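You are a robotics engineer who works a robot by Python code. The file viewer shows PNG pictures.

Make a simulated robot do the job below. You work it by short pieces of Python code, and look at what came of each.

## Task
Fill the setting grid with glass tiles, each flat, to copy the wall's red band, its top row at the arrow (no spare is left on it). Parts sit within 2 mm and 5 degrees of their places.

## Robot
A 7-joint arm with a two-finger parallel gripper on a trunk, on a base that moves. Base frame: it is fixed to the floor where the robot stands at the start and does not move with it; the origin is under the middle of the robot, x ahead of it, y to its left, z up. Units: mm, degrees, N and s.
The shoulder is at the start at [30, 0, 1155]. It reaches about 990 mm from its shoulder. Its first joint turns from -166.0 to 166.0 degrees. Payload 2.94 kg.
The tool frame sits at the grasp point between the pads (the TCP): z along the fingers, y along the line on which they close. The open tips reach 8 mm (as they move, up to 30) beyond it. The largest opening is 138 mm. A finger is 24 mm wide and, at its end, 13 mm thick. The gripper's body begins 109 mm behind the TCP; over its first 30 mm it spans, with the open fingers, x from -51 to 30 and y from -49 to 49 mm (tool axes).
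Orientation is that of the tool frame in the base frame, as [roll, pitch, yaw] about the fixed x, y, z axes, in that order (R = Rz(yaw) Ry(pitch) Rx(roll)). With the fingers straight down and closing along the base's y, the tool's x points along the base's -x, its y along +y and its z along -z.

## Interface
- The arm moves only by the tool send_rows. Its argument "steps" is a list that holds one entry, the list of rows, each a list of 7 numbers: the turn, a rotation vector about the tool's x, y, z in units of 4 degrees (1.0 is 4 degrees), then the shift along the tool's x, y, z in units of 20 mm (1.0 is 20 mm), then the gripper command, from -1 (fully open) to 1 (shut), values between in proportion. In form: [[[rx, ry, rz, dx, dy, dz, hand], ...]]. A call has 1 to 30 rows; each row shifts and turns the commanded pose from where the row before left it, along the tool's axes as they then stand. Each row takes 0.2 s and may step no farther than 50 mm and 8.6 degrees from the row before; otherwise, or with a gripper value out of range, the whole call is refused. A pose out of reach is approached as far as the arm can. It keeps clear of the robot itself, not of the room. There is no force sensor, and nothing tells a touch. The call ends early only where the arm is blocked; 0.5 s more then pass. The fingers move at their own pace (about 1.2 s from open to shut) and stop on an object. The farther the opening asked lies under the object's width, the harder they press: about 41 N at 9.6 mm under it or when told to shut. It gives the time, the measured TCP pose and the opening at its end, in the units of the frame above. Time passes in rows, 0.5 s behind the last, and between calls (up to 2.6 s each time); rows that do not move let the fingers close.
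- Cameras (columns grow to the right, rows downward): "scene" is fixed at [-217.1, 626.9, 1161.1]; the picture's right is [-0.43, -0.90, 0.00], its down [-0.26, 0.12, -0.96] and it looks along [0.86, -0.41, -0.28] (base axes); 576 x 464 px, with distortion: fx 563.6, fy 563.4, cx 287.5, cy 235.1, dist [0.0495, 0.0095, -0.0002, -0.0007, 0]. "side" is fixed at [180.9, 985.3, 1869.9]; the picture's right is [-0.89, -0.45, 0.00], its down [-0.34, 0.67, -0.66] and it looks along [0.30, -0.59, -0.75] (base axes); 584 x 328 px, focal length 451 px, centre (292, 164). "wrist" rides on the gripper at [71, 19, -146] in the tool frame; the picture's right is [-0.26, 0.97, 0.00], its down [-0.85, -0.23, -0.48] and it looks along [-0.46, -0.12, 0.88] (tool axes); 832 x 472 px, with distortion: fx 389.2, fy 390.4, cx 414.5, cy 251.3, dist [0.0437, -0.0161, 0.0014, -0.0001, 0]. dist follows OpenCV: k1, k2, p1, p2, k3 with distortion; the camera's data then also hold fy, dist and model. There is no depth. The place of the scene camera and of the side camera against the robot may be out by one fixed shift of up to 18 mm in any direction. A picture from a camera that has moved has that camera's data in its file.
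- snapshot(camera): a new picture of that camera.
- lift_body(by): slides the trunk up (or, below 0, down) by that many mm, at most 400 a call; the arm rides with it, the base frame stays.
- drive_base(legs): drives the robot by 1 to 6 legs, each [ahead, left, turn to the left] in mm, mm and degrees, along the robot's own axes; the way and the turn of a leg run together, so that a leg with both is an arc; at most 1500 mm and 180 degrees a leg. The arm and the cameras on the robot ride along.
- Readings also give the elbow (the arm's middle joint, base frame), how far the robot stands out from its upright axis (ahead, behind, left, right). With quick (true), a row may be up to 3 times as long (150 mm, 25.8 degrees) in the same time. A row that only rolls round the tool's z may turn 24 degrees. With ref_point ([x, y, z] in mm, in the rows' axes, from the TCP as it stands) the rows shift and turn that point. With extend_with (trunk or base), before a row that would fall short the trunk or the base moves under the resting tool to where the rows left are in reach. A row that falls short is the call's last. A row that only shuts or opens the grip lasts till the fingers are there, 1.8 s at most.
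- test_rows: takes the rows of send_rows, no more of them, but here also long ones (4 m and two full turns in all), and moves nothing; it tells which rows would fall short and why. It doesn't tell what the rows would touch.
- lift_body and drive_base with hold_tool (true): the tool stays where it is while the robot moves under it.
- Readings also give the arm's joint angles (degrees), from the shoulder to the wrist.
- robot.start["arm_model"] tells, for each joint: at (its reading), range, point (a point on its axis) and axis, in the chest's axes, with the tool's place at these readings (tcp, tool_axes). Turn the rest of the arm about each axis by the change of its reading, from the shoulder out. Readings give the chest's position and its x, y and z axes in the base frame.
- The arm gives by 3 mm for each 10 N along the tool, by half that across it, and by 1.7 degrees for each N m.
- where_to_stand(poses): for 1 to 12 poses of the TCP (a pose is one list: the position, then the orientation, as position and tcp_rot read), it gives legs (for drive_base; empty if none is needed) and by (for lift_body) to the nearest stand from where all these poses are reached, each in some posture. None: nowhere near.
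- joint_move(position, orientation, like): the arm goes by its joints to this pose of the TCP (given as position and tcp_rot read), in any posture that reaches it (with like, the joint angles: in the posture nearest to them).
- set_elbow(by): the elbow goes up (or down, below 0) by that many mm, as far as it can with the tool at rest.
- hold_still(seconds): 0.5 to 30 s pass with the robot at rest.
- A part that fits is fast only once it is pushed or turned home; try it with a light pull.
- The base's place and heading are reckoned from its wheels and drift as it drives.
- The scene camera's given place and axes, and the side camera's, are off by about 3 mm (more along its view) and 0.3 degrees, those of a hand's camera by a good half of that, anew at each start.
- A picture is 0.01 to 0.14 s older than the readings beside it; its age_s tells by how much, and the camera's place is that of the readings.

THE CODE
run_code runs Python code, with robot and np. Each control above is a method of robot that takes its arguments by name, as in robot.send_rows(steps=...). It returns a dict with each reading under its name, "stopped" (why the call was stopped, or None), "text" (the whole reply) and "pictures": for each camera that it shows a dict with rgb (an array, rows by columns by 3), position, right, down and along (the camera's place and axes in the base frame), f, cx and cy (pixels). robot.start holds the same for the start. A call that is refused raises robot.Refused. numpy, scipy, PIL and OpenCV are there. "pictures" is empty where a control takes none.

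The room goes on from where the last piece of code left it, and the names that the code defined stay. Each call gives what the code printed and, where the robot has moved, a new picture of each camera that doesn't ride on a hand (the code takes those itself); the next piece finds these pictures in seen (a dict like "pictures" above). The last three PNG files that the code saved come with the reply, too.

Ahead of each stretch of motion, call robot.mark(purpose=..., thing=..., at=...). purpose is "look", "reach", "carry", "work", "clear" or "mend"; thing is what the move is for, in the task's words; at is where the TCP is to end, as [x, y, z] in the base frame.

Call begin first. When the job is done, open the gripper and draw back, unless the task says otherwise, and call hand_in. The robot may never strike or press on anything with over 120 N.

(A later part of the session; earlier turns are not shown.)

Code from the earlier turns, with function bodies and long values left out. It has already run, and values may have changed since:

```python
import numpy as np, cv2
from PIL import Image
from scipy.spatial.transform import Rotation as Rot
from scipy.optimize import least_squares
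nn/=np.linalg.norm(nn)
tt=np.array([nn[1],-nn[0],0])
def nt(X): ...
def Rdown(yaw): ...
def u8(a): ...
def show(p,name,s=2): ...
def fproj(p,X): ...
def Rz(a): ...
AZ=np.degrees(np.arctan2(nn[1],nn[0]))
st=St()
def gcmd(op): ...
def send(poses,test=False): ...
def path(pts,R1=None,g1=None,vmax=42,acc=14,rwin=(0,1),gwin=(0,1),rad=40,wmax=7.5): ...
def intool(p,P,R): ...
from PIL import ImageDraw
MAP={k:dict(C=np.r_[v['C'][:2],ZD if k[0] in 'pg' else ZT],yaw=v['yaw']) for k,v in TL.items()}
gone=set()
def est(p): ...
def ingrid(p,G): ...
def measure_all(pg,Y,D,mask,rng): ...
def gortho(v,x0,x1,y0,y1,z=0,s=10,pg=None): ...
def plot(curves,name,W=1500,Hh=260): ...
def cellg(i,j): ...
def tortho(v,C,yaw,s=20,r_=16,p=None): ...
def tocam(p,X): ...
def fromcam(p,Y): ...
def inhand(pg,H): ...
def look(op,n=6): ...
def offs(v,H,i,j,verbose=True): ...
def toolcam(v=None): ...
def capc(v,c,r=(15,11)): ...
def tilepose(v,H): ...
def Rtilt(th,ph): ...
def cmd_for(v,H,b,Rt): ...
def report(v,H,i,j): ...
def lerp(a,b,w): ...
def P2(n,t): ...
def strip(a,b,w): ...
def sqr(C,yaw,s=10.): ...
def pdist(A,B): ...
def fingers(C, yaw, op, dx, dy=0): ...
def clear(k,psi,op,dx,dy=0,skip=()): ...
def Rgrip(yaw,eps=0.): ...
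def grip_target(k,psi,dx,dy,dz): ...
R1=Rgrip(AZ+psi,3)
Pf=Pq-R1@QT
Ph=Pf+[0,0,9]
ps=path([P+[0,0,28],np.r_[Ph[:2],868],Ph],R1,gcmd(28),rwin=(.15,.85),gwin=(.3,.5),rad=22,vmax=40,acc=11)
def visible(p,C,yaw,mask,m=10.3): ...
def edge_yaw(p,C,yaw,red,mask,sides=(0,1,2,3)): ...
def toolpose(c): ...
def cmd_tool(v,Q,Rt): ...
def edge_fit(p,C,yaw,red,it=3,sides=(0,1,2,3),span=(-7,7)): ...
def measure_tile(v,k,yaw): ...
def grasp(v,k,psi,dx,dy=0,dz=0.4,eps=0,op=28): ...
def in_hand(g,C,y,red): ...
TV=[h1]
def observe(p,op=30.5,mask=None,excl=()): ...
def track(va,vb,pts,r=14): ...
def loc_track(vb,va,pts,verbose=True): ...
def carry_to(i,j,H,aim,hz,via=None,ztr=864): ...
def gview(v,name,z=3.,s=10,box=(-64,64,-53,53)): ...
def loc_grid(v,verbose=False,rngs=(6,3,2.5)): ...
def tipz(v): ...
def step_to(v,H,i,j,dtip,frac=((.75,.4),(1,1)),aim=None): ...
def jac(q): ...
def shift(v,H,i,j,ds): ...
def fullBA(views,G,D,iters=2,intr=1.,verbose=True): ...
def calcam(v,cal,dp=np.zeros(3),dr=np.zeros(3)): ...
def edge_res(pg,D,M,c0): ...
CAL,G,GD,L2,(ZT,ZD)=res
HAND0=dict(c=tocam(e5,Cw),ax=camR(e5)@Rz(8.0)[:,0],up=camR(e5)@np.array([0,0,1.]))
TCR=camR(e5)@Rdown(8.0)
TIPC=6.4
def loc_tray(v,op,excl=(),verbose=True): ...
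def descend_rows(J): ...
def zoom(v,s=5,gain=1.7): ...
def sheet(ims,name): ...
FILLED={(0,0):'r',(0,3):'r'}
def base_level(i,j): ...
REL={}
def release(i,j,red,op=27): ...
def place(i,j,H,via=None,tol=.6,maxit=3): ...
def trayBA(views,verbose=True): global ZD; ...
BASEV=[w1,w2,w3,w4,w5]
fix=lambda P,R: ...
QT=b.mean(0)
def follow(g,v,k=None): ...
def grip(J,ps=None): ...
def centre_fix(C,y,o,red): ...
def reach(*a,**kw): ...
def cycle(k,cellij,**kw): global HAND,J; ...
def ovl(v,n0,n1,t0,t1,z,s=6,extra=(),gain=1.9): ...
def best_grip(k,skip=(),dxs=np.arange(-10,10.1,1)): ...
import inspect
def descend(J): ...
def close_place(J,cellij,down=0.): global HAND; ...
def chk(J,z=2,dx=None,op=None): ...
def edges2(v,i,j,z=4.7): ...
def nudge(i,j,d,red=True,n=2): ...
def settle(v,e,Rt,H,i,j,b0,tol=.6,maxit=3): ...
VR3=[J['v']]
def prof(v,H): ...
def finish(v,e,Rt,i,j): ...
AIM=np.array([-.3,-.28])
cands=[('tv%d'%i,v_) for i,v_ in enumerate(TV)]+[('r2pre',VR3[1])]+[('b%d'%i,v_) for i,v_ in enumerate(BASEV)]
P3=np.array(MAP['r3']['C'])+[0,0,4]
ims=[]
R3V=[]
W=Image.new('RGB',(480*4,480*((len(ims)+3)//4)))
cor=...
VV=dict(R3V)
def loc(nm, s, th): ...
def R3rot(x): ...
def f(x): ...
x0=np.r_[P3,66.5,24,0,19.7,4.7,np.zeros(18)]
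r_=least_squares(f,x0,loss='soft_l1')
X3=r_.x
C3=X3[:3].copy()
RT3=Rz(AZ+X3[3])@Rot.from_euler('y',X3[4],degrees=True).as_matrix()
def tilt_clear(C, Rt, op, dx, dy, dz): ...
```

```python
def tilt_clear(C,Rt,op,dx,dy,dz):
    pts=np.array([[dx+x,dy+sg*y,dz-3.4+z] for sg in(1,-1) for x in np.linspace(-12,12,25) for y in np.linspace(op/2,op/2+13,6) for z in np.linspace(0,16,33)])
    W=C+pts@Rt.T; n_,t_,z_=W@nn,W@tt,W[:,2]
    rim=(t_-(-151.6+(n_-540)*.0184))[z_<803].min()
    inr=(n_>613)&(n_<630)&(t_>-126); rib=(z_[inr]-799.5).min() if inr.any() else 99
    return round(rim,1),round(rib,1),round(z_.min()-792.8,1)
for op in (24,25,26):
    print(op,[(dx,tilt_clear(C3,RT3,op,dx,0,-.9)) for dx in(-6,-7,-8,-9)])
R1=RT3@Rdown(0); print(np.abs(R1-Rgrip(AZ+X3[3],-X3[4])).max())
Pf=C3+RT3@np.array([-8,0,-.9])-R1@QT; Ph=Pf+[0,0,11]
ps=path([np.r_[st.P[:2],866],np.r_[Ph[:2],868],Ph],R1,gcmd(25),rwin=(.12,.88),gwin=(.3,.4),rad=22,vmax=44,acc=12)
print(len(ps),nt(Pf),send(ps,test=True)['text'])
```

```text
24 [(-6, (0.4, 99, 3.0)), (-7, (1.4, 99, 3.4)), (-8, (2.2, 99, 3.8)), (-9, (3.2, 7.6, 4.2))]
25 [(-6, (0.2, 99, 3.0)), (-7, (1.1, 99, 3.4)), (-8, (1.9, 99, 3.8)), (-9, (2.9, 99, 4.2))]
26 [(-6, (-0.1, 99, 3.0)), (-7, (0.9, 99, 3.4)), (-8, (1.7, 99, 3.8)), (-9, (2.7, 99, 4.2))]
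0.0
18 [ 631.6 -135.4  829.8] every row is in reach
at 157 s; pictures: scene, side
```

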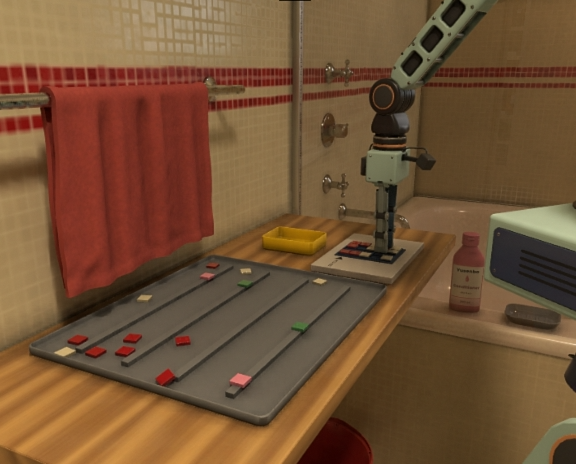

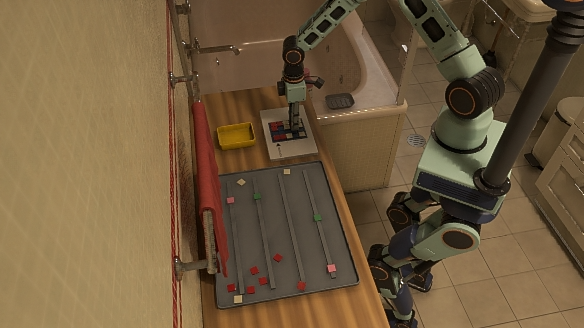

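```python
robot.mark(purpose='reach',thing='red tile leaning on a tray rib',at=[float(x) for x in Pf])
r=send(ps); assert not r['stopped']
v=look(25,12); loc_tray(v,25); TV.append(v)
def tile3(v,C,Rt):
    p=intool(est(v),C,Rt); c,y,o=edge_fit(p,np.zeros(3),0,True); c,y,o=edge_fit(p,c,y,True,it=1)
    Q,R_=toolpose(p); print('  tile',c.round(2),'yaw',round(y,2),{i:(round(a[0],1),round(a[2],2)) for i,a in o.items()},'tool',(Q-c).round(2),'tool rot',np.degrees(Rot.from_matrix(R_@Rdown(0).T).as_rotvec()).round(2)); return c,y,o,p
c,y,o,p=tile3(v,C3,RT3)
show(v,'a.png',1)
im=zoom(v,6,2.0); im.save('b.png')
ovl(v,590,680,-175,-85,802.5,s=8).save('c.png')
```

```text
t=160.7 rows=18 nt=[ 631.8 -135.5  840.5] err=[ 0.   0.2 -0.3] rot err=[-0.15 -0.11 -0.39] op=24.8 q=[-53.8, 73.6, 37.5, 56.2, -45.3, 86.4, -7.4] 
  tray fit: d [ 0.08  0.29  0.43  0.07 -0.16  0.02] cam-cmd [1.47 0.23 0.38] {'r6': [0.3, -0.8], 'r7': [-0.2, -0.0], 'r8': [0.1, 0.5], 'r9': [-0.4, 0.5]}
  tile [-0.25 -0.42  0.  ] yaw -0.26 {0: (0.4, 10.66), 1: (-2.9, 9.69), 2: (-0.0, 10.69), 3: (-0.5, 9.67)} tool [-12.74  -1.66   9.41] tool rot [-0.01  0.13 -0.48]
at 161 s; pictures: scene, side, a.png, b.png, c.png
```

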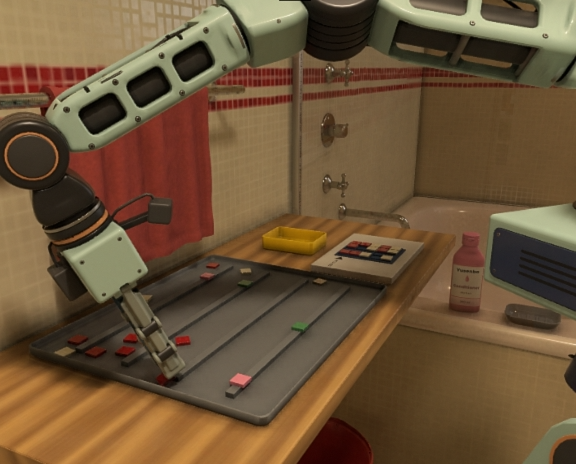

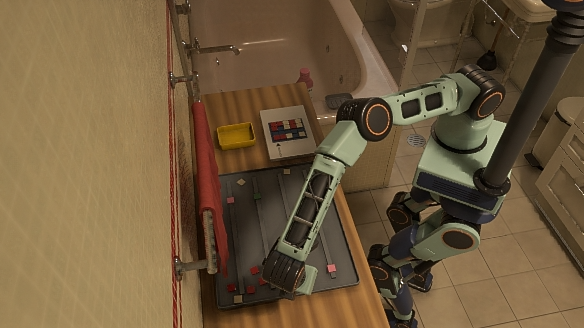

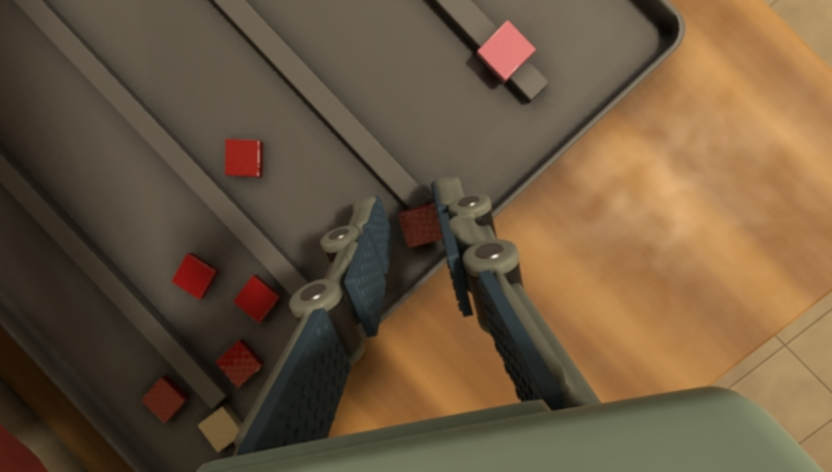

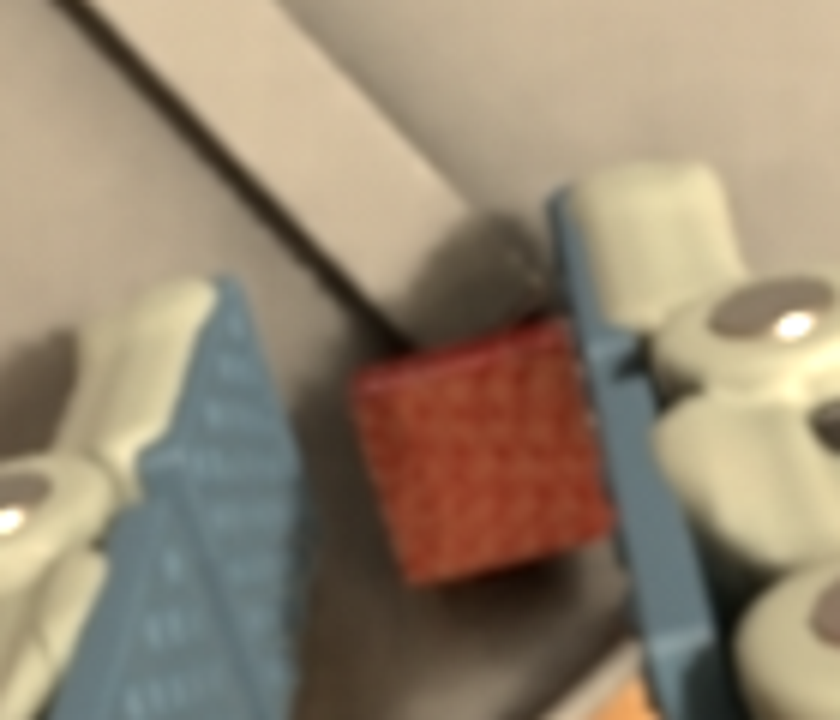

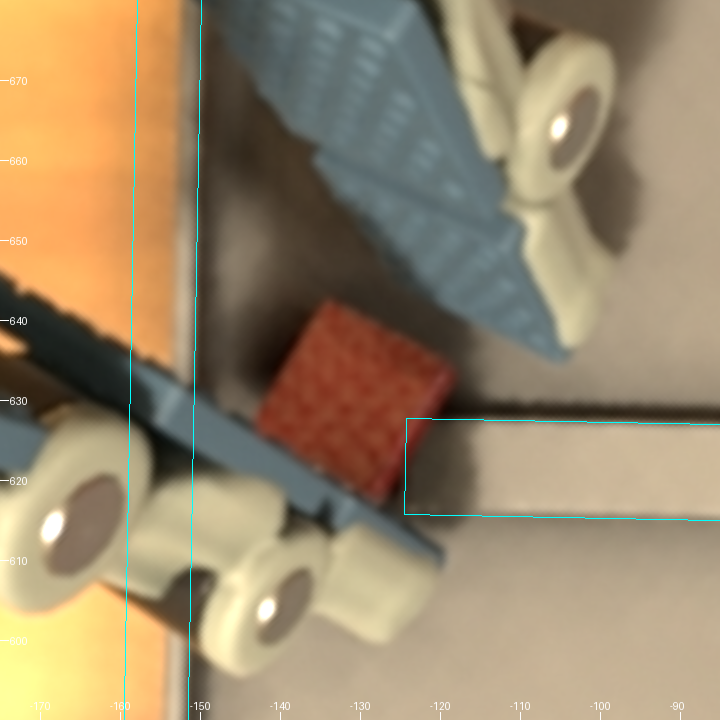

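```python
C3b=C3+RT3@(c+[.85,.05,0]); Q0,R0=toolpose(v['est'])
tgt=cmd_tool(v,C3b+RT3@np.array([-8.,0,-.9]),R0); a=(st.P.copy(),st.R.copy()); ps=[]
for wl,wz in((.8,.28),(1,.62),(1,.9),(1,1)):
    P,R=lerp(a,tgt,wl); P[2]=a[0][2]+(tgt[0][2]-a[0][2])*wz; ps.append((P,R,st.g))
print((tgt[0]-a[0]).round(2)); send(ps)
v3=v; g=look(25,12); follow(g,v3,'r3'); c,y,o,p=tile3(g,C3b,RT3); zoom(g,6,2.0).save('a.png'); pre3=g
```

```text
[ -1.79   0.5  -11.71]
t=161.9 rows=4 nt=[ 631.4 -136.1  828.5] err=[ 1.1 -0.1 -0.6] rot err=[-0.15 -0.11 -0.39] op=24.8 q=[-54.3, 74.8, 37.1, 55.5, -45.5, 85.7, -7.4] 
  descent error [0.41 0.24 0.17] 4 marks
  tile [-0.68  0.03  0.  ] yaw 1.0 {0: (0.7, 10.55), 1: (1.9, 9.66), 2: (1.5, 10.55), 3: (0.3, 9.66)} tool [-7.2  -0.11 -0.7 ] tool rot [ 0.1   0.13 -0.48]
at 162 s; pictures: scene, side, a.png
```

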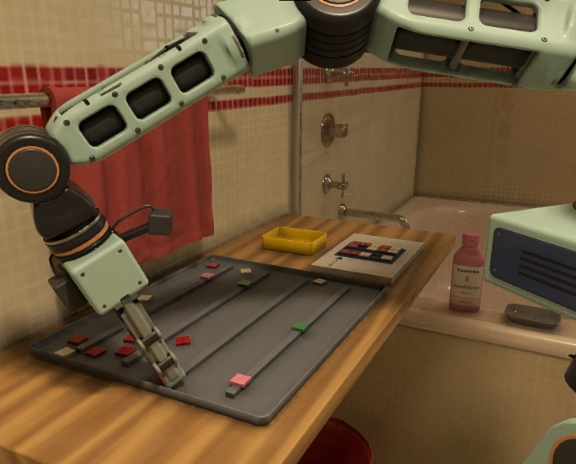

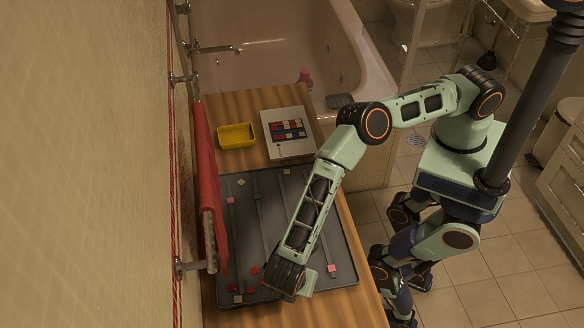

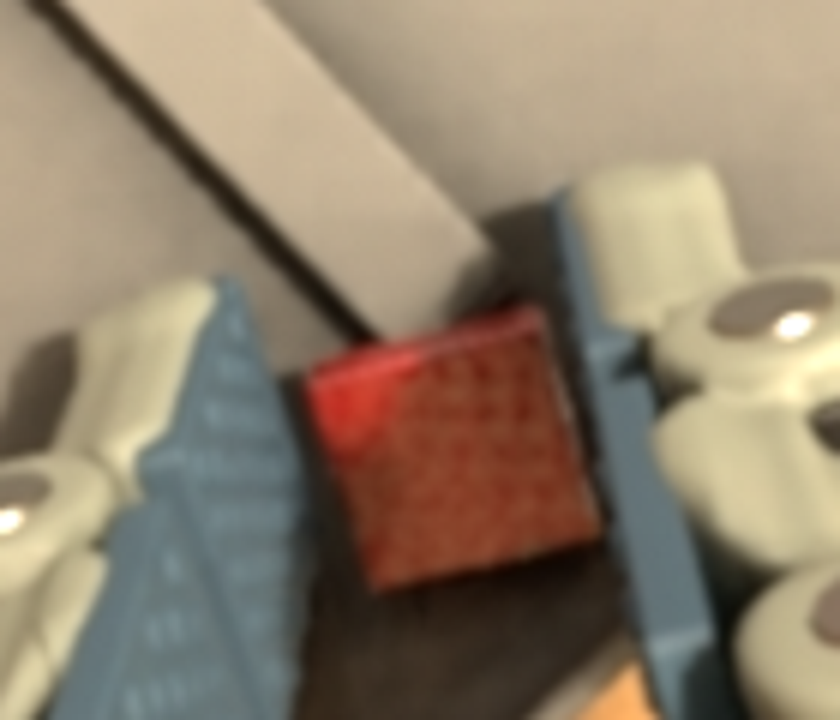

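```python
send([(st.P,st.R,gcmd(15))]); g=look(19.5,12); follow(g,v3,'r3'); assert 18.8<st.op<20.5,'grip missed'
gone.add('r3'); p=intool(est(g),C3b,RT3); gg=dict(g); gg['est']={k:p[k] for k in g['est'] if k in p}
HAND=in_hand(gg,np.array([.15,0,0]),0,True); J=dict(g=g,k='r3'); zoom(g,6,2.0).save('a.png')
ds,A=prof(g,HAND); red_=A[:,0]-1.22*A[:,1]; print([(float(d_),round(r_,0)) for d_,r_ in zip(ds,red_) if abs(d_)>=8])
```

```text
t=162.4 rows=1 nt=[ 630.7 -136.4  828.9] err=[ 0.4 -0.3 -0.2] rot err=[-0.15 -0.11  0.11] op=19.6 q=[-54.4, 74.7, 37.1, 55.7, -45.6, 85.6, -7.6] 
  descent error [-0.3   0.44  0.06] 4 marks
  in hand: pre-grip [ 7.54 -0.6   0.61] now [ 7.95 -0.    0.61] edges {0: (0.3, 10.13), 2: (1.3, 11.3), 3: (-1.2, 9.6)}
[(-13.0, -2.0), (-12.75, -1.0), (-12.5, 2.0), (-12.25, 5.0), (-12.0, 9.0), (-11.75, 13.0), (-11.5, 18.0), (-11.25, 23.0), (-11.0, 27.0), (-10.75, 29.0), (-10.5, 31.0), (-10.25, 32.0), (-10.0, 32.0), (-9.75, 32.0), (-9.5, 33.0), (-9.25, 33.0), (-9.0, 33.0), (-8.75, 33.0), (-8.5, 33.0), (-8.25, 32.0), (-8.0, 31.0), (8.0, 24.0), (8.25, 24.0), (8.5, 23.0), (8.75, 22.0), (9.0, 20.0), (9.25, 18.0), (9.5, 16.0), (9.75, 14.0), (10.0, 12.0), (10.25, 10.0), (10.5, 8.0), (10.75, 7.0), (11.0, 5.0), (11.25, 5.0), (11.5, 4.0), (11.75, 4.0), (12.0, 4.0), (12.25, 4.0), (12.5, 4.0), (12.75, 4.0), (13.0, 3.0)]
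at 162 s; pictures: scene, side, a.png
```

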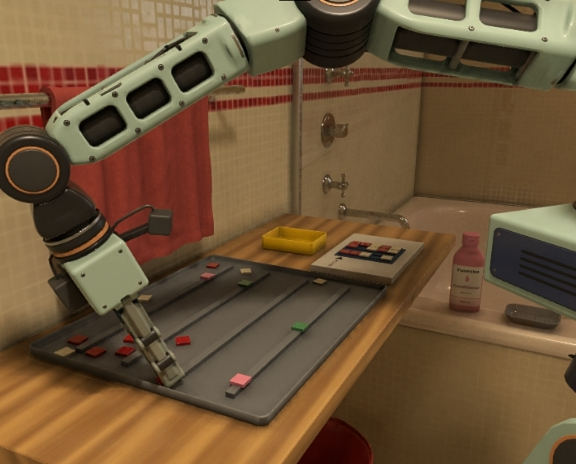

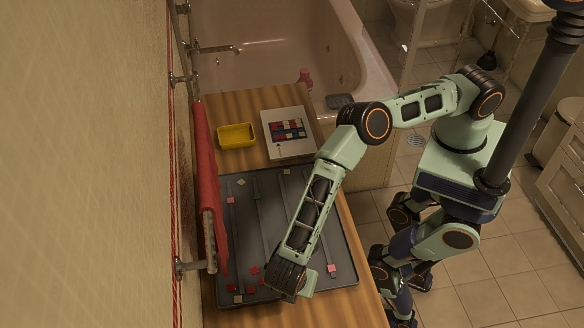

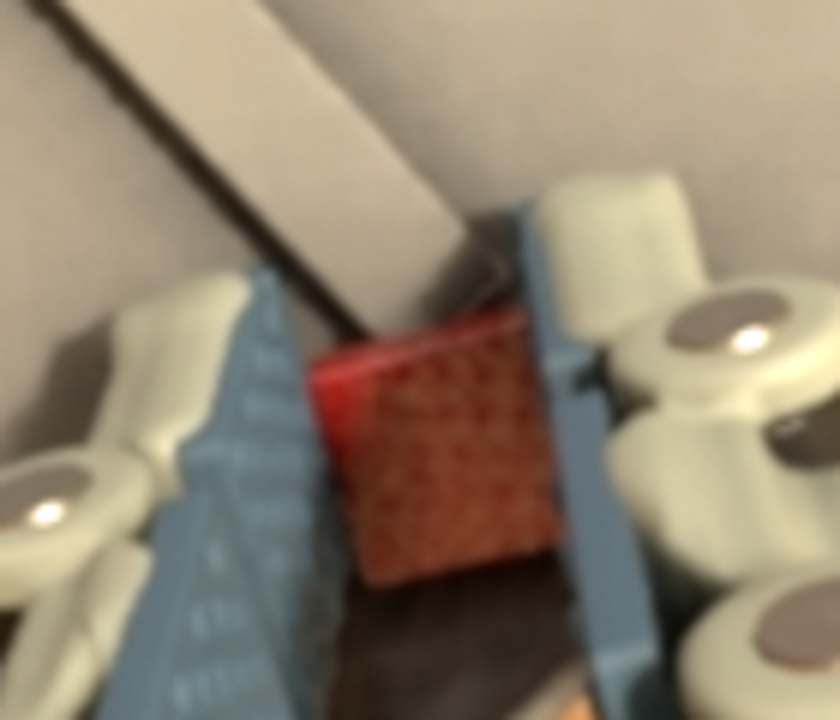

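```python
im=place(1,2,HAND); sheet([zoom(J['g'],4),zoom(REL[(1,2)][0],4,2.4),im],'b.png'); gview(st.v,'c.png',s=7)
```

```text
t=166.6 rows=19 nt=[564.  445.9 846.3] err=[-0.1 -1.5 -1.2] rot err=[-0.02  0.2  -0.32] op=19.6 q=[21.5, 53.7, 32.0, 91.7, -37.0, 45.7, -10.4] 
  bottom centre off [-0.7  -0.95  9.34] yaw -0.22 tilt [-0.12  0.13]
    tips 4.3
    held edges {0: (-7.5, 6.79), 2: (-1.3, 11.16), 3: (-2.9, 9.67)}
t=167.7 rows=4 nt=[565.2 445.  843.6] err=[ 0.3 -0.9  0. ] rot err=[-0.02  0.2  -0.22] op=19.6 q=[21.2, 54.1, 31.8, 91.6, -37.1, 45.3, -10.3] 
  bottom centre off [-0.04 -0.3   6.18] yaw -0.17 tilt [-0.1   0.07]
    tips over ribs 3.13 asked [ 0.4   0.67 -3.95] got [ 0.66  0.65 -3.17]
t=168.6 rows=3 nt=[564.6 445.7 841.4] err=[ 0.4 -1.7 -1.4] rot err=[-0.02  0.2  -0.32] op=19.6 q=[21.2, 54.1, 31.7, 91.7, -37.2, 45.2, -10.2] 
  bottom centre off [-0.48  0.2   4.99] yaw -0.18 tilt [-0.12  0.08]
    tips over ribs 1.94 asked [-0.21  0.01 -0.78] got [-0.44  0.5  -1.19]
t=169.3 rows=3 nt=[564.3 445.6 842. ] err=[-0.2 -1.5 -1.2] rot err=[-0.02  0.2  -0.32] op=19.6 q=[21.2, 54.0, 31.8, 91.8, -37.1, 45.2, -10.2] 
  bottom centre off [-0.49  0.23  6.04] yaw -0.17 tilt [-0.12  0.07]
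    tips over ribs 2.99 asked [ 0.14 -0.38  0.46] got [-0.01  0.03  1.05]
Traceback (most recent call last):
  File "code103", line 1, in <module>
    im=place(1,2,HAND); sheet([zoom(J['g'],4),zoom(REL[(1,2)][0],4,2.4),im],'b.png'); gview(st.v,'c.png',s=7)
  File "code65", line 20, in place
    def place(i,j,H,via=None,tol=.6,maxit=3): return _place(i,j,H,via,tol,maxit)
                                                     ~~~~~~^^^^^^^^^^^^^^^^^^^^^
  File "code62", line 15, in place
    return settle(v,e,Rt,H,i,j,b0,tol,maxit)
  File "code90", line 6, in settle
    assert it<maxit,'not centred'
           ^^^^^^^^
AssertionError: not centred
at 169 s; pictures: scene, side
```

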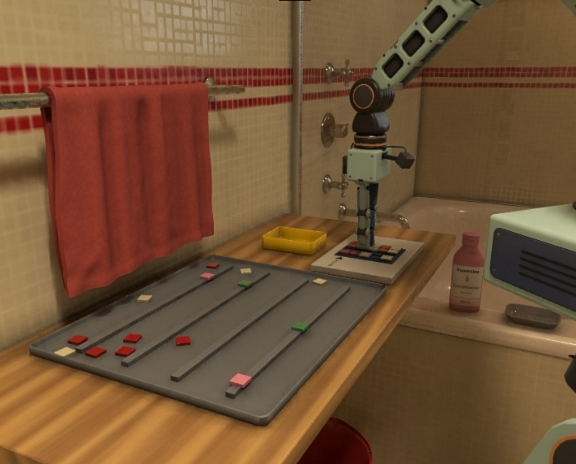

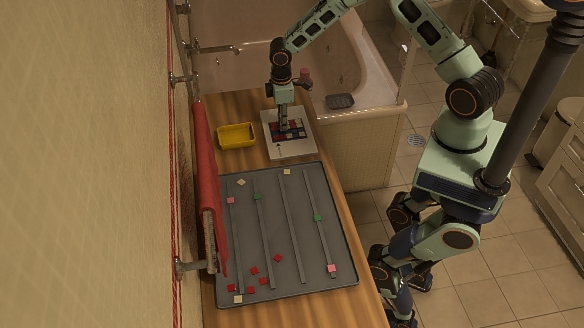

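```python
v=st.v; sheet([zoom(J['g'],6,2.2),zoom(v,6,2.6)],'a.png')
ds,A=prof(J['g'],HAND); _,B=prof(v,HAND)
for d_,a_,b_ in zip(ds,A,B):
    if abs(d_)>=8 and d_%.5==0: print(d_,a_.round(0),b_.round(0))
```

```text
-13.0 [41. 36. 29.] [32. 26. 17.]
-12.5 [40. 32. 26.] [15.  9.  4.]
-12.0 [44. 29. 23.] [14.  6.  3.]
-11.5 [51. 27. 22.] [25. 13.  8.]
-11.0 [59. 27. 22.] [34. 17. 11.]
-10.5 [67. 30. 25.] [39. 19. 12.]
-10.0 [73. 33. 29.] [42. 19. 12.]
-9.5 [70. 31. 25.] [43. 19. 12.]
-9.0 [63. 24. 18.] [43. 19. 11.]
-8.5 [60. 22. 14.] [42. 18. 10.]
-8.0 [59. 23. 14.] [42. 18. 10.]
8.0 [59. 28. 17.] [45. 23. 12.]
8.5 [57. 27. 18.] [46. 24. 13.]
9.0 [50. 24. 16.] [44. 24. 13.]
9.5 [37. 17. 10.] [37. 18.  8.]
10.0 [22.  8.  3.] [29. 11.  3.]
10.5 [13.  4.  1.] [29. 11.  3.]
11.0 [11.  5.  2.] [34. 15.  8.]
11.5 [12.  6.  3.] [38. 18. 10.]
12.0 [13.  7.  4.] [40. 19. 10.]
12.5 [14.  9.  6.] [42. 19. 10.]
13.0 [16. 10.  7.] [43. 20. 11.]
at 169 s; pictures: a.png
```

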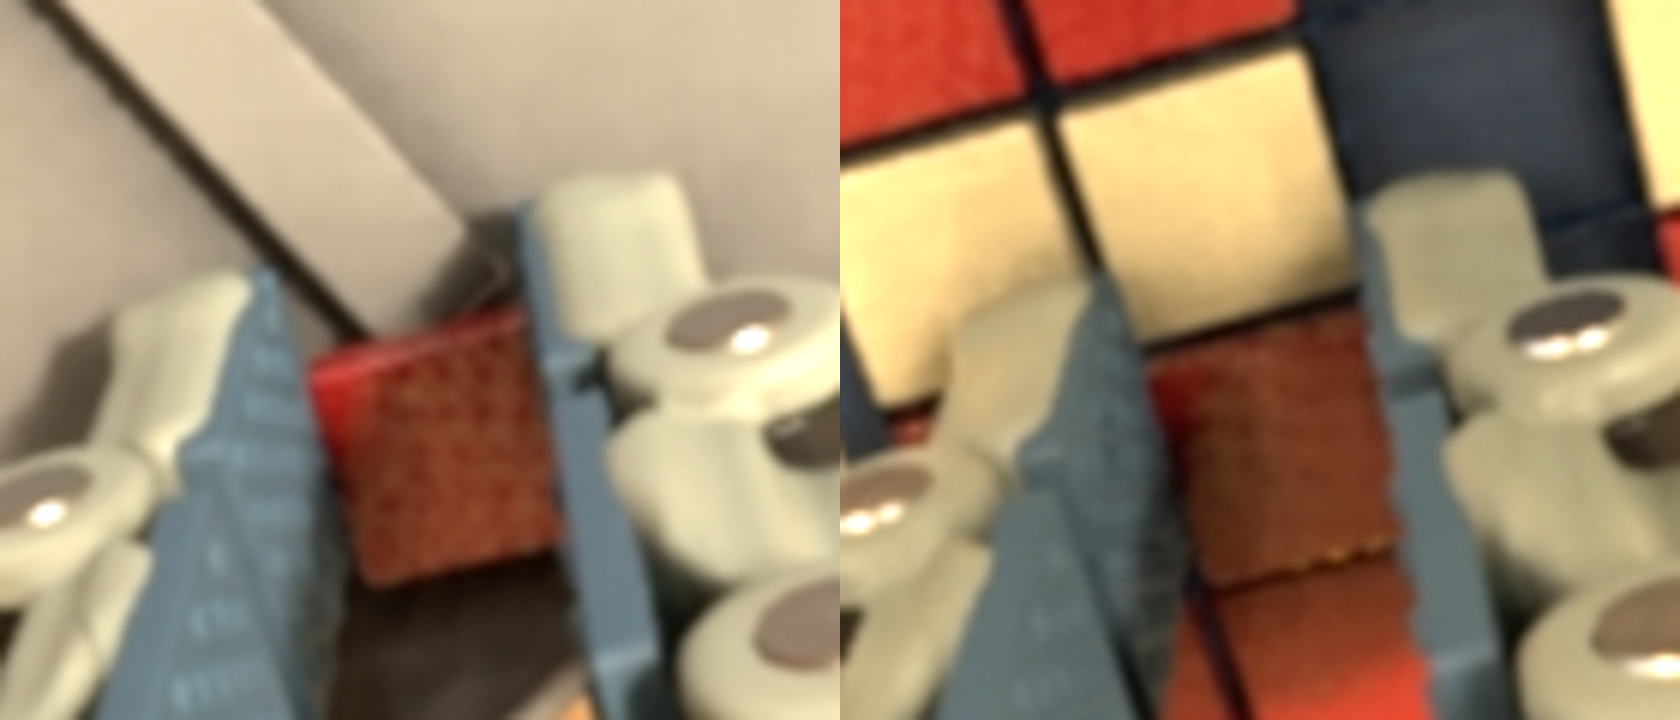

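```python
src=inspect.getsource(settle); print('hgt<1.0' in src)
def settle(v,e,Rt,H,i,j,b0,tol=.6,maxit=3):
    for it in range(maxit+1):
        d=AIM-e[:2]; hgt=tipz(v)-TIPC-b0; ya=np.degrees(np.arctan2(Rt[1,0],Rt[0,0])); st.v=v; st.e=e
        if np.abs(d*[1,1.3]).max()<=tol-.1*abs(ya) and hgt<1.5 and abs(ya)<1: break
        assert it<maxit,'not centred'
        dz=0.35-hgt if hgt>1.2 else (0. if hgt>-.15 else .2-hgt)
        d=d*(.8 if hgt<2 else np.where(np.abs(d)>1.,.75,1.))
        fr=((.5,.3),(.85,.62),(1,.88),(1,1)) if hgt>2 else ((.33,.33),(.67,.67),(1,1))
        if abs(ya)>.6:
            a=(st.P.copy(),st.R.copy()); P1=a[0]+Rz(G['yaw'])@np.r_[d,dz]; R1=Rz(-ya*.8)@a[1]; off=QT+TCR.T@(H['c']-HAND0['c']); P1=P1+a[1]@off-R1@off; ps=[]
            for wl,wz in fr:
                P,R=lerp(a,(P1,R1),wl); P[2]=a[0][2]+dz*wz; ps.append((P,R,st.g))
            send(ps); v=look(19.5,8); e,Rt=report(v,H,i,j); print('    tips',round(tipz(v)-TIPC-b0,2))
        else:
            v,e=shift(v,H,i,j,[np.r_[d*wl,dz*wz] for wl,wz in fr]); Rt=tilepose(v,H)[1]
    v2,im=release(i,j,H['red']); FILLED[(i,j)]='r' if H['red'] else 'c'; st.v=v2; REL[(i,j)]=(v,v2); print('  edges',edges2(v2,i,j)); return im
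e,Rt=report(v,HAND,1,2); finish(v,e,Rt,1,2)
```

```text
True
  bottom centre off [-0.49  0.23  6.04] yaw -0.17 tilt [-0.12  0.07]
t=170.0 rows=3 nt=[564.3 445.6 842. ] err=[-0.6 -1.3 -1.2] rot err=[-0.02  0.2  -0.32] op=19.6 q=[21.2, 54.0, 31.8, 91.8, -37.1, 45.2, -10.2] 
  bottom centre off [-0.47  0.24  6.  ] yaw -0.17 tilt [-0.12  0.07]
    tips over ribs 2.95 asked [ 0.15 -0.41  0.  ] got [ 0.01  0.01 -0.04]
t=170.7 rows=3 nt=[564.3 445.6 842. ] err=[-0.9 -1.1 -1.2] rot err=[-0.02  0.2  -0.32] op=19.6 q=[21.2, 54.0, 31.8, 91.8, -37.1, 45.2, -10.2] 
  bottom centre off [-0.45  0.22  6.02] yaw -0.17 tilt [-0.12  0.07]
    tips over ribs 2.97 asked [ 0.14 -0.42  0.  ] got [ 0.02 -0.01  0.02]
t=171.4 rows=3 nt=[564.5 445.5 842.2] err=[-1.2 -0.6 -1. ] rot err=[-0.02  0.2  -0.32] op=19.6 q=[21.2, 54.1, 31.8, 91.5, -37.1, 45.4, -10.4] 
  bottom centre off [-0.07 -0.63  5.96] yaw -0.18 tilt [-0.15  0.14]
    tips over ribs 2.91 asked [ 0.12 -0.4   0.  ] got [ 0.38 -0.86 -0.06]
t=172.0 rows=1 nt=[564.6 445.5 842.2] err=[-1.1 -0.5 -1. ] rot err=[-0.02  0.2  -0.32] op=26.6 q=[21.2, 54.1, 31.8, 91.6, -37.1, 45.3, -10.4] 
  SET (1, 2) [-0.73 -0.12] yaw 0.85 size 20.62 19.45 tips 2.91
  edges {0: (1.3, 9.96, 0.06), 1: (1.3, 9.86, 0.09), 2: (1.2, 9.71, 0.03), 3: (0.4, 9.74, 0.06)}
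at 172 s; pictures: scene, side, b.png, c.png
```

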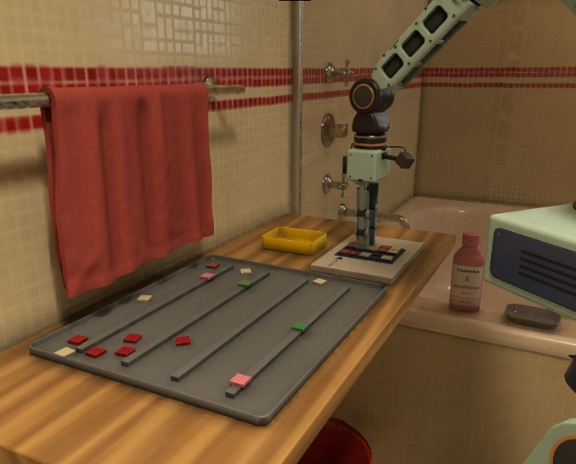

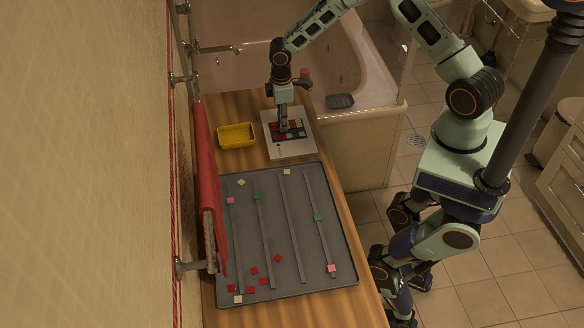

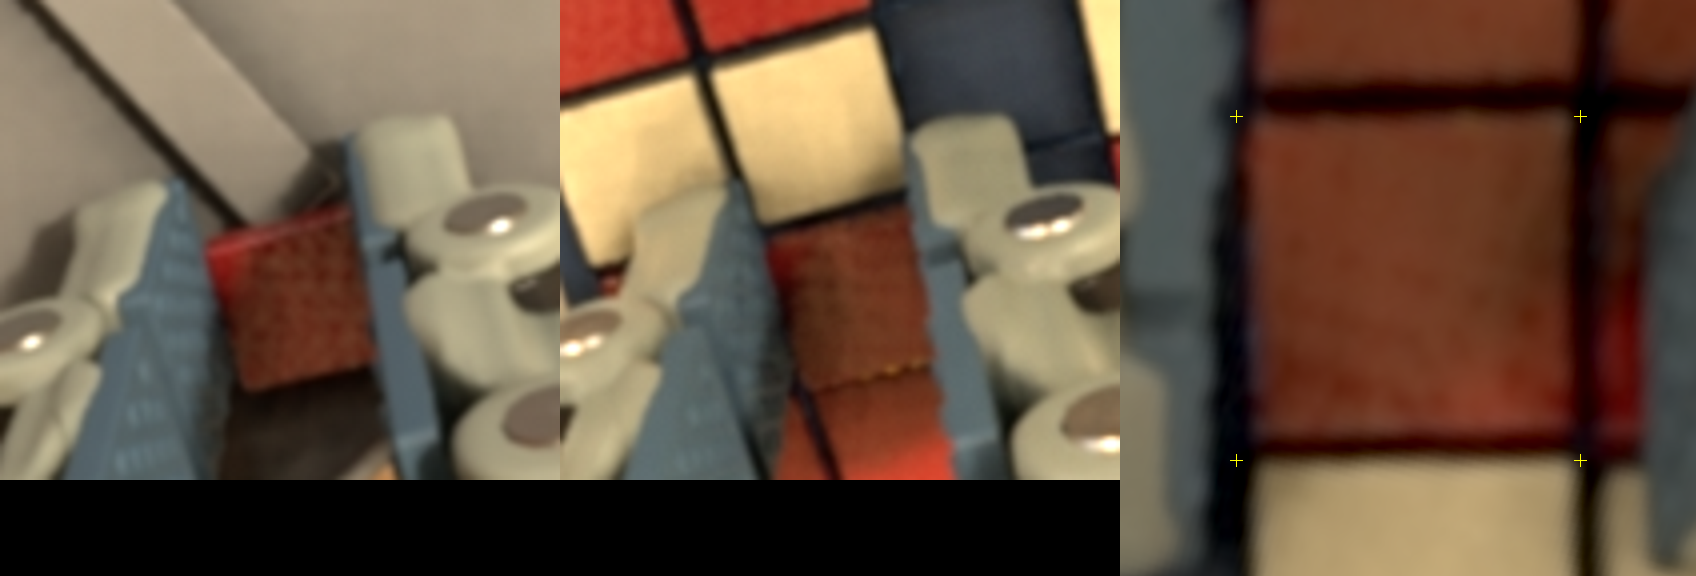

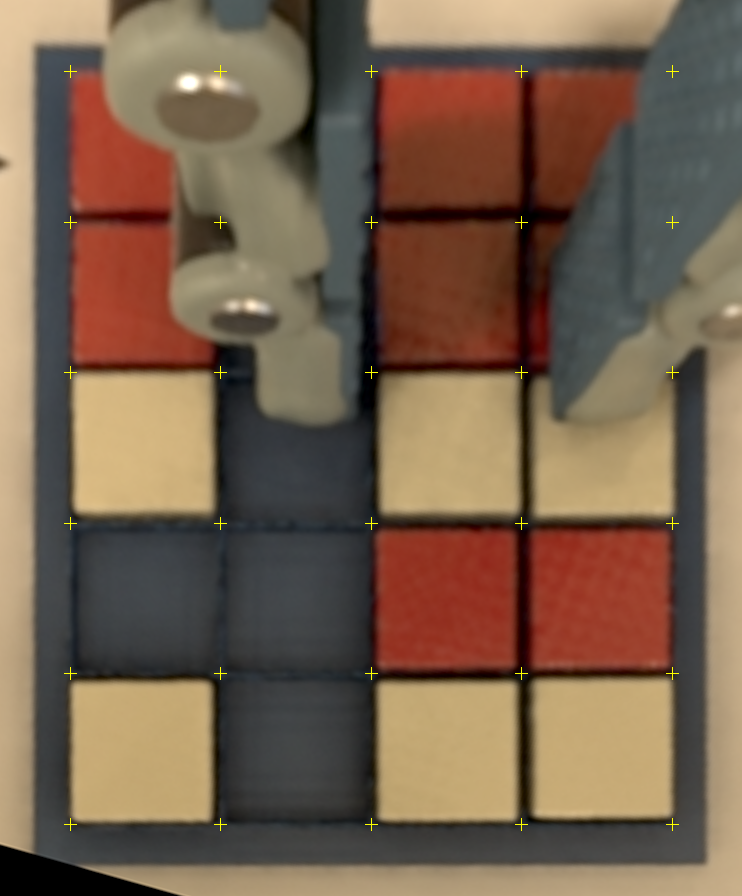

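```python
for op in (24,25): print(op,[(dx,dy)+clear('r6',6.3,op,dx,dy) for dx in(-2,-1,0,1) for dy in (0,.5)])
J=reach('r6',6.3,dx=-1,dy=.3,op=24.5); chk(J)
```

```text
24 [(-2, 0, 0.7, 'rib3', 777.5), (-2, 0.5, 0.6, 'rib3', 777.4), (-1, 0, 1.3, 'r7', 778.5), (-1, 0.5, 1.6, 'rib3', 778.4), (0, 0, 1.2, 'r7', 779.4), (0, 0.5, 1.7, 'r7', 779.4), (1, 0, 1.0, 'r7', 780.4), (1, 0.5, 1.5, 'r7', 780.4)]
25 [(-2, 0, 0.6, 'rib3', 777.5), (-2, 0.5, 0.6, 'rib3', 777.4), (-1, 0, 0.8, 'r7', 778.5), (-1, 0.5, 1.3, 'r7', 778.4), (0, 0, 0.7, 'r7', 779.4), (0, 0.5, 1.2, 'r7', 779.4), (1, 0, 0.5, 'r7', 780.4), (1, 0.5, 1.0, 'r7', 780.4)]
r6 clearance (1.3, 'r7', 778.4)
t=176.1 rows=18 nt=[723.  -95.1 834.5] err=[-0.3 -0.4  1. ] rot err=[ 0.07  0.07 -0.18] op=24.5 q=[-40.1, 65.4, 33.1, 68.4, -36.5, 56.2, 33.3] 
  tray fit: d [ 0.07 -0.14  1.33 -0.03 -0.22  0.03] cam-cmd [ 0.2  -1.39  0.67] {'r5': [-0.5, -0.4], 'r9': [0.6, 0.4], 'c10': [-0.1, 0.6]}
  r6: moved [ 0.54 -0.01] size 19.86 x 20.39 yaw map 6.33 now 6.42 [6.1, 6.7, 6.3, 6.7]
  tool now [-1.63 -1.08  9.44]
ZD 804.92 slope [-0.03 -0.37] cost 34.7 49
  r6: moved [0.3  0.04] size 19.82 x 20.31 yaw map 6.33 now 6.43 [6.1, 6.9, 6.3, 6.7]
  tool after map update [-1.51 -1.09  9.14]
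at 176 s; pictures: scene, side, a.png, b.png
```

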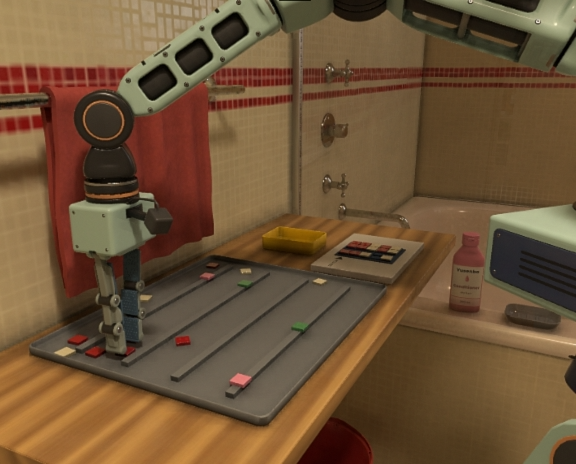

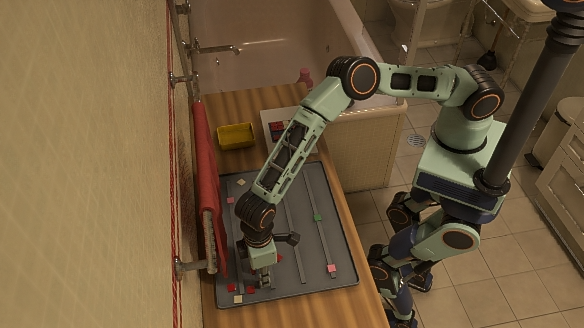

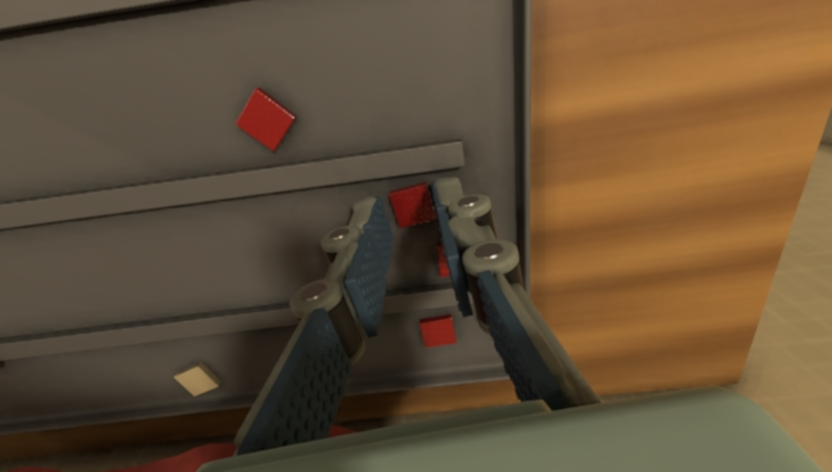

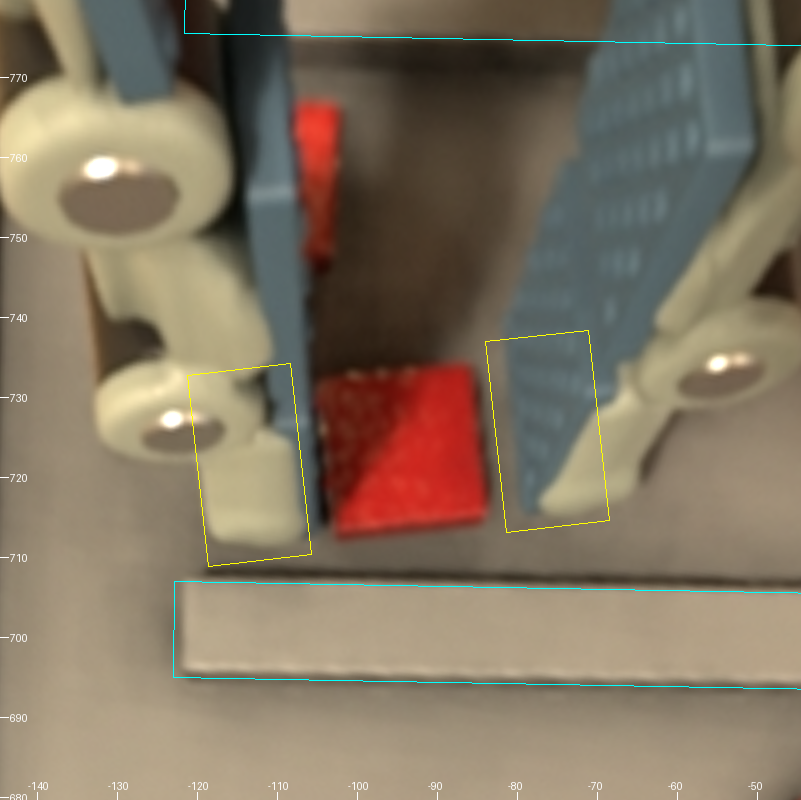

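```python
J['dx']=-.4; J['dy']=.5
d=descend(J); zoom(J['pre'],5,2.2).save('a.png')
C2,y2,o=edge_fit(est(J['pre']),J['C'],J['y'],True); print((Rz(y2).T@(C2-J['C'])).round(2),{i:round(a[2],2) for i,a in o.items()}, 'cmd z',st.P[2].round(2))
```

```text
t=177.0 rows=3 nt=[723.5 -95.9 823.5] err=[-0.1 -1.4 -0.3] rot err=[ 0.14  0.14 -0.18] op=24.5 q=[-40.6, 66.6, 32.7, 67.7, -36.7, 55.6, 33.3] 
  descent error [ 0.39  0.03 -0.39] 3 marks
  tool at tile [-0.6   0.54 -1.17] wanted -0.4 0.5 -0.55
[-0.31 -0.59  0.  ] {0: 9.92, 1: 9.64, 2: 9.92, 3: 9.64} cmd z 823.83
at 177 s; pictures: scene, side, a.png
```

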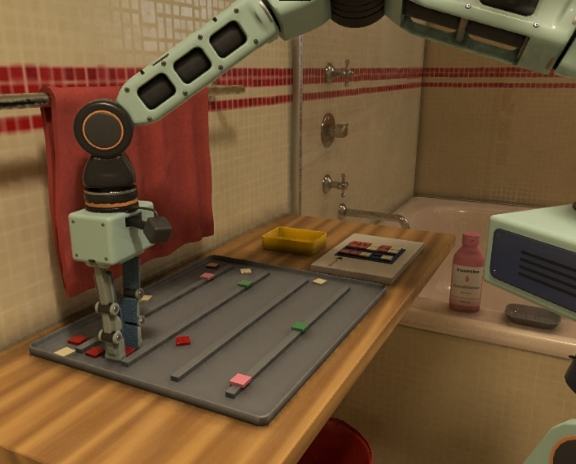

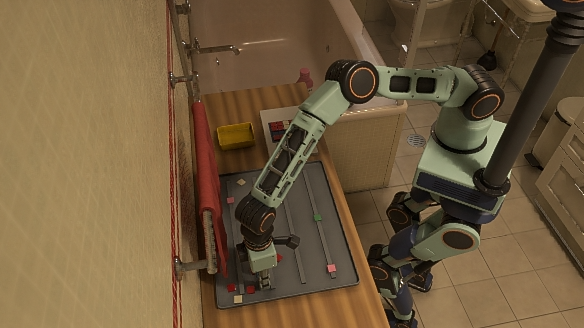

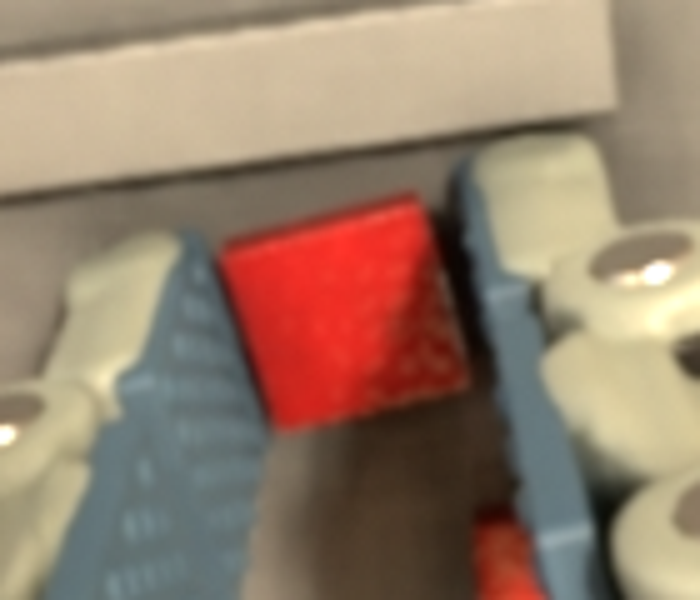

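```python
print(base_level(3,0)); close_place(J,(3,0))
```

```text
0.0
t=177.6 rows=1 nt=[723.5 -95.9 823.5] err=[-0.1 -1.4 -0.3] rot err=[ 0.14  0.14 -0.18] op=19.8 q=[-40.6, 66.6, 32.7, 67.7, -36.7, 55.6, 33.3] 
  descent error [ 0.47  0.07 -0.37] 3 marks
  in hand: pre-grip [ 0.47 -0.55  1.14] now [ 0.62 -0.    1.14] edges {0: (2.2, 9.65), 2: (-0.1, 10.23), 3: (-0.1, 9.41)}
t=181.7 rows=18 nt=[529.1 400.7 845.4] err=[-1.  -0.5  0.1] rot err=[ 0.13  0.16 -0.12] op=19.8 q=[21.4, 47.7, 30.7, 104.5, -37.1, 38.4, -6.2] 
  bottom centre off [-1.16  1.61  9.11] yaw 0.02 tilt [-0.28  0.1 ]
    tips 5.43
    held edges {0: (3.4, 9.88), 2: (0.8, 10.99), 3: (-0.3, 9.45)}
t=182.7 rows=4 nt=[529.7 403.  841.4] err=[-0.8 -1.3  1.1] rot err=[ 0.13  0.16 -0.12] op=19.8 q=[21.2, 48.4, 30.4, 104.0, -37.3, 38.2, -6.3] 
  bottom centre off [-0.18 -0.42  4.69] yaw 0.05 tilt [-0.25  0.18]
    tips over ribs 0.99 asked [ 0.86 -1.42 -5.08] got [ 0.98 -2.04 -4.42]
t=183.3 rows=1 nt=[529.7 402.8 841.3] err=[-0.9 -1.2  1. ] rot err=[ 0.19  0.08 -0.12] op=26.8 q=[21.2, 48.4, 30.3, 104.1, -37.3, 38.1, -6.2] 
  SET (3, 0) [-0.39 -0.5 ] yaw -0.26 size 20.17 19.52 tips 0.82
  edges {0: (-0.1, 9.94, 0.11), 1: (-0.1, 9.74, 0.22), 2: (0.2, 9.79, 0.03), 3: (0.3, 10.01, 0.05)}
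at 183 s; pictures: scene, side, b.png, c.png
```

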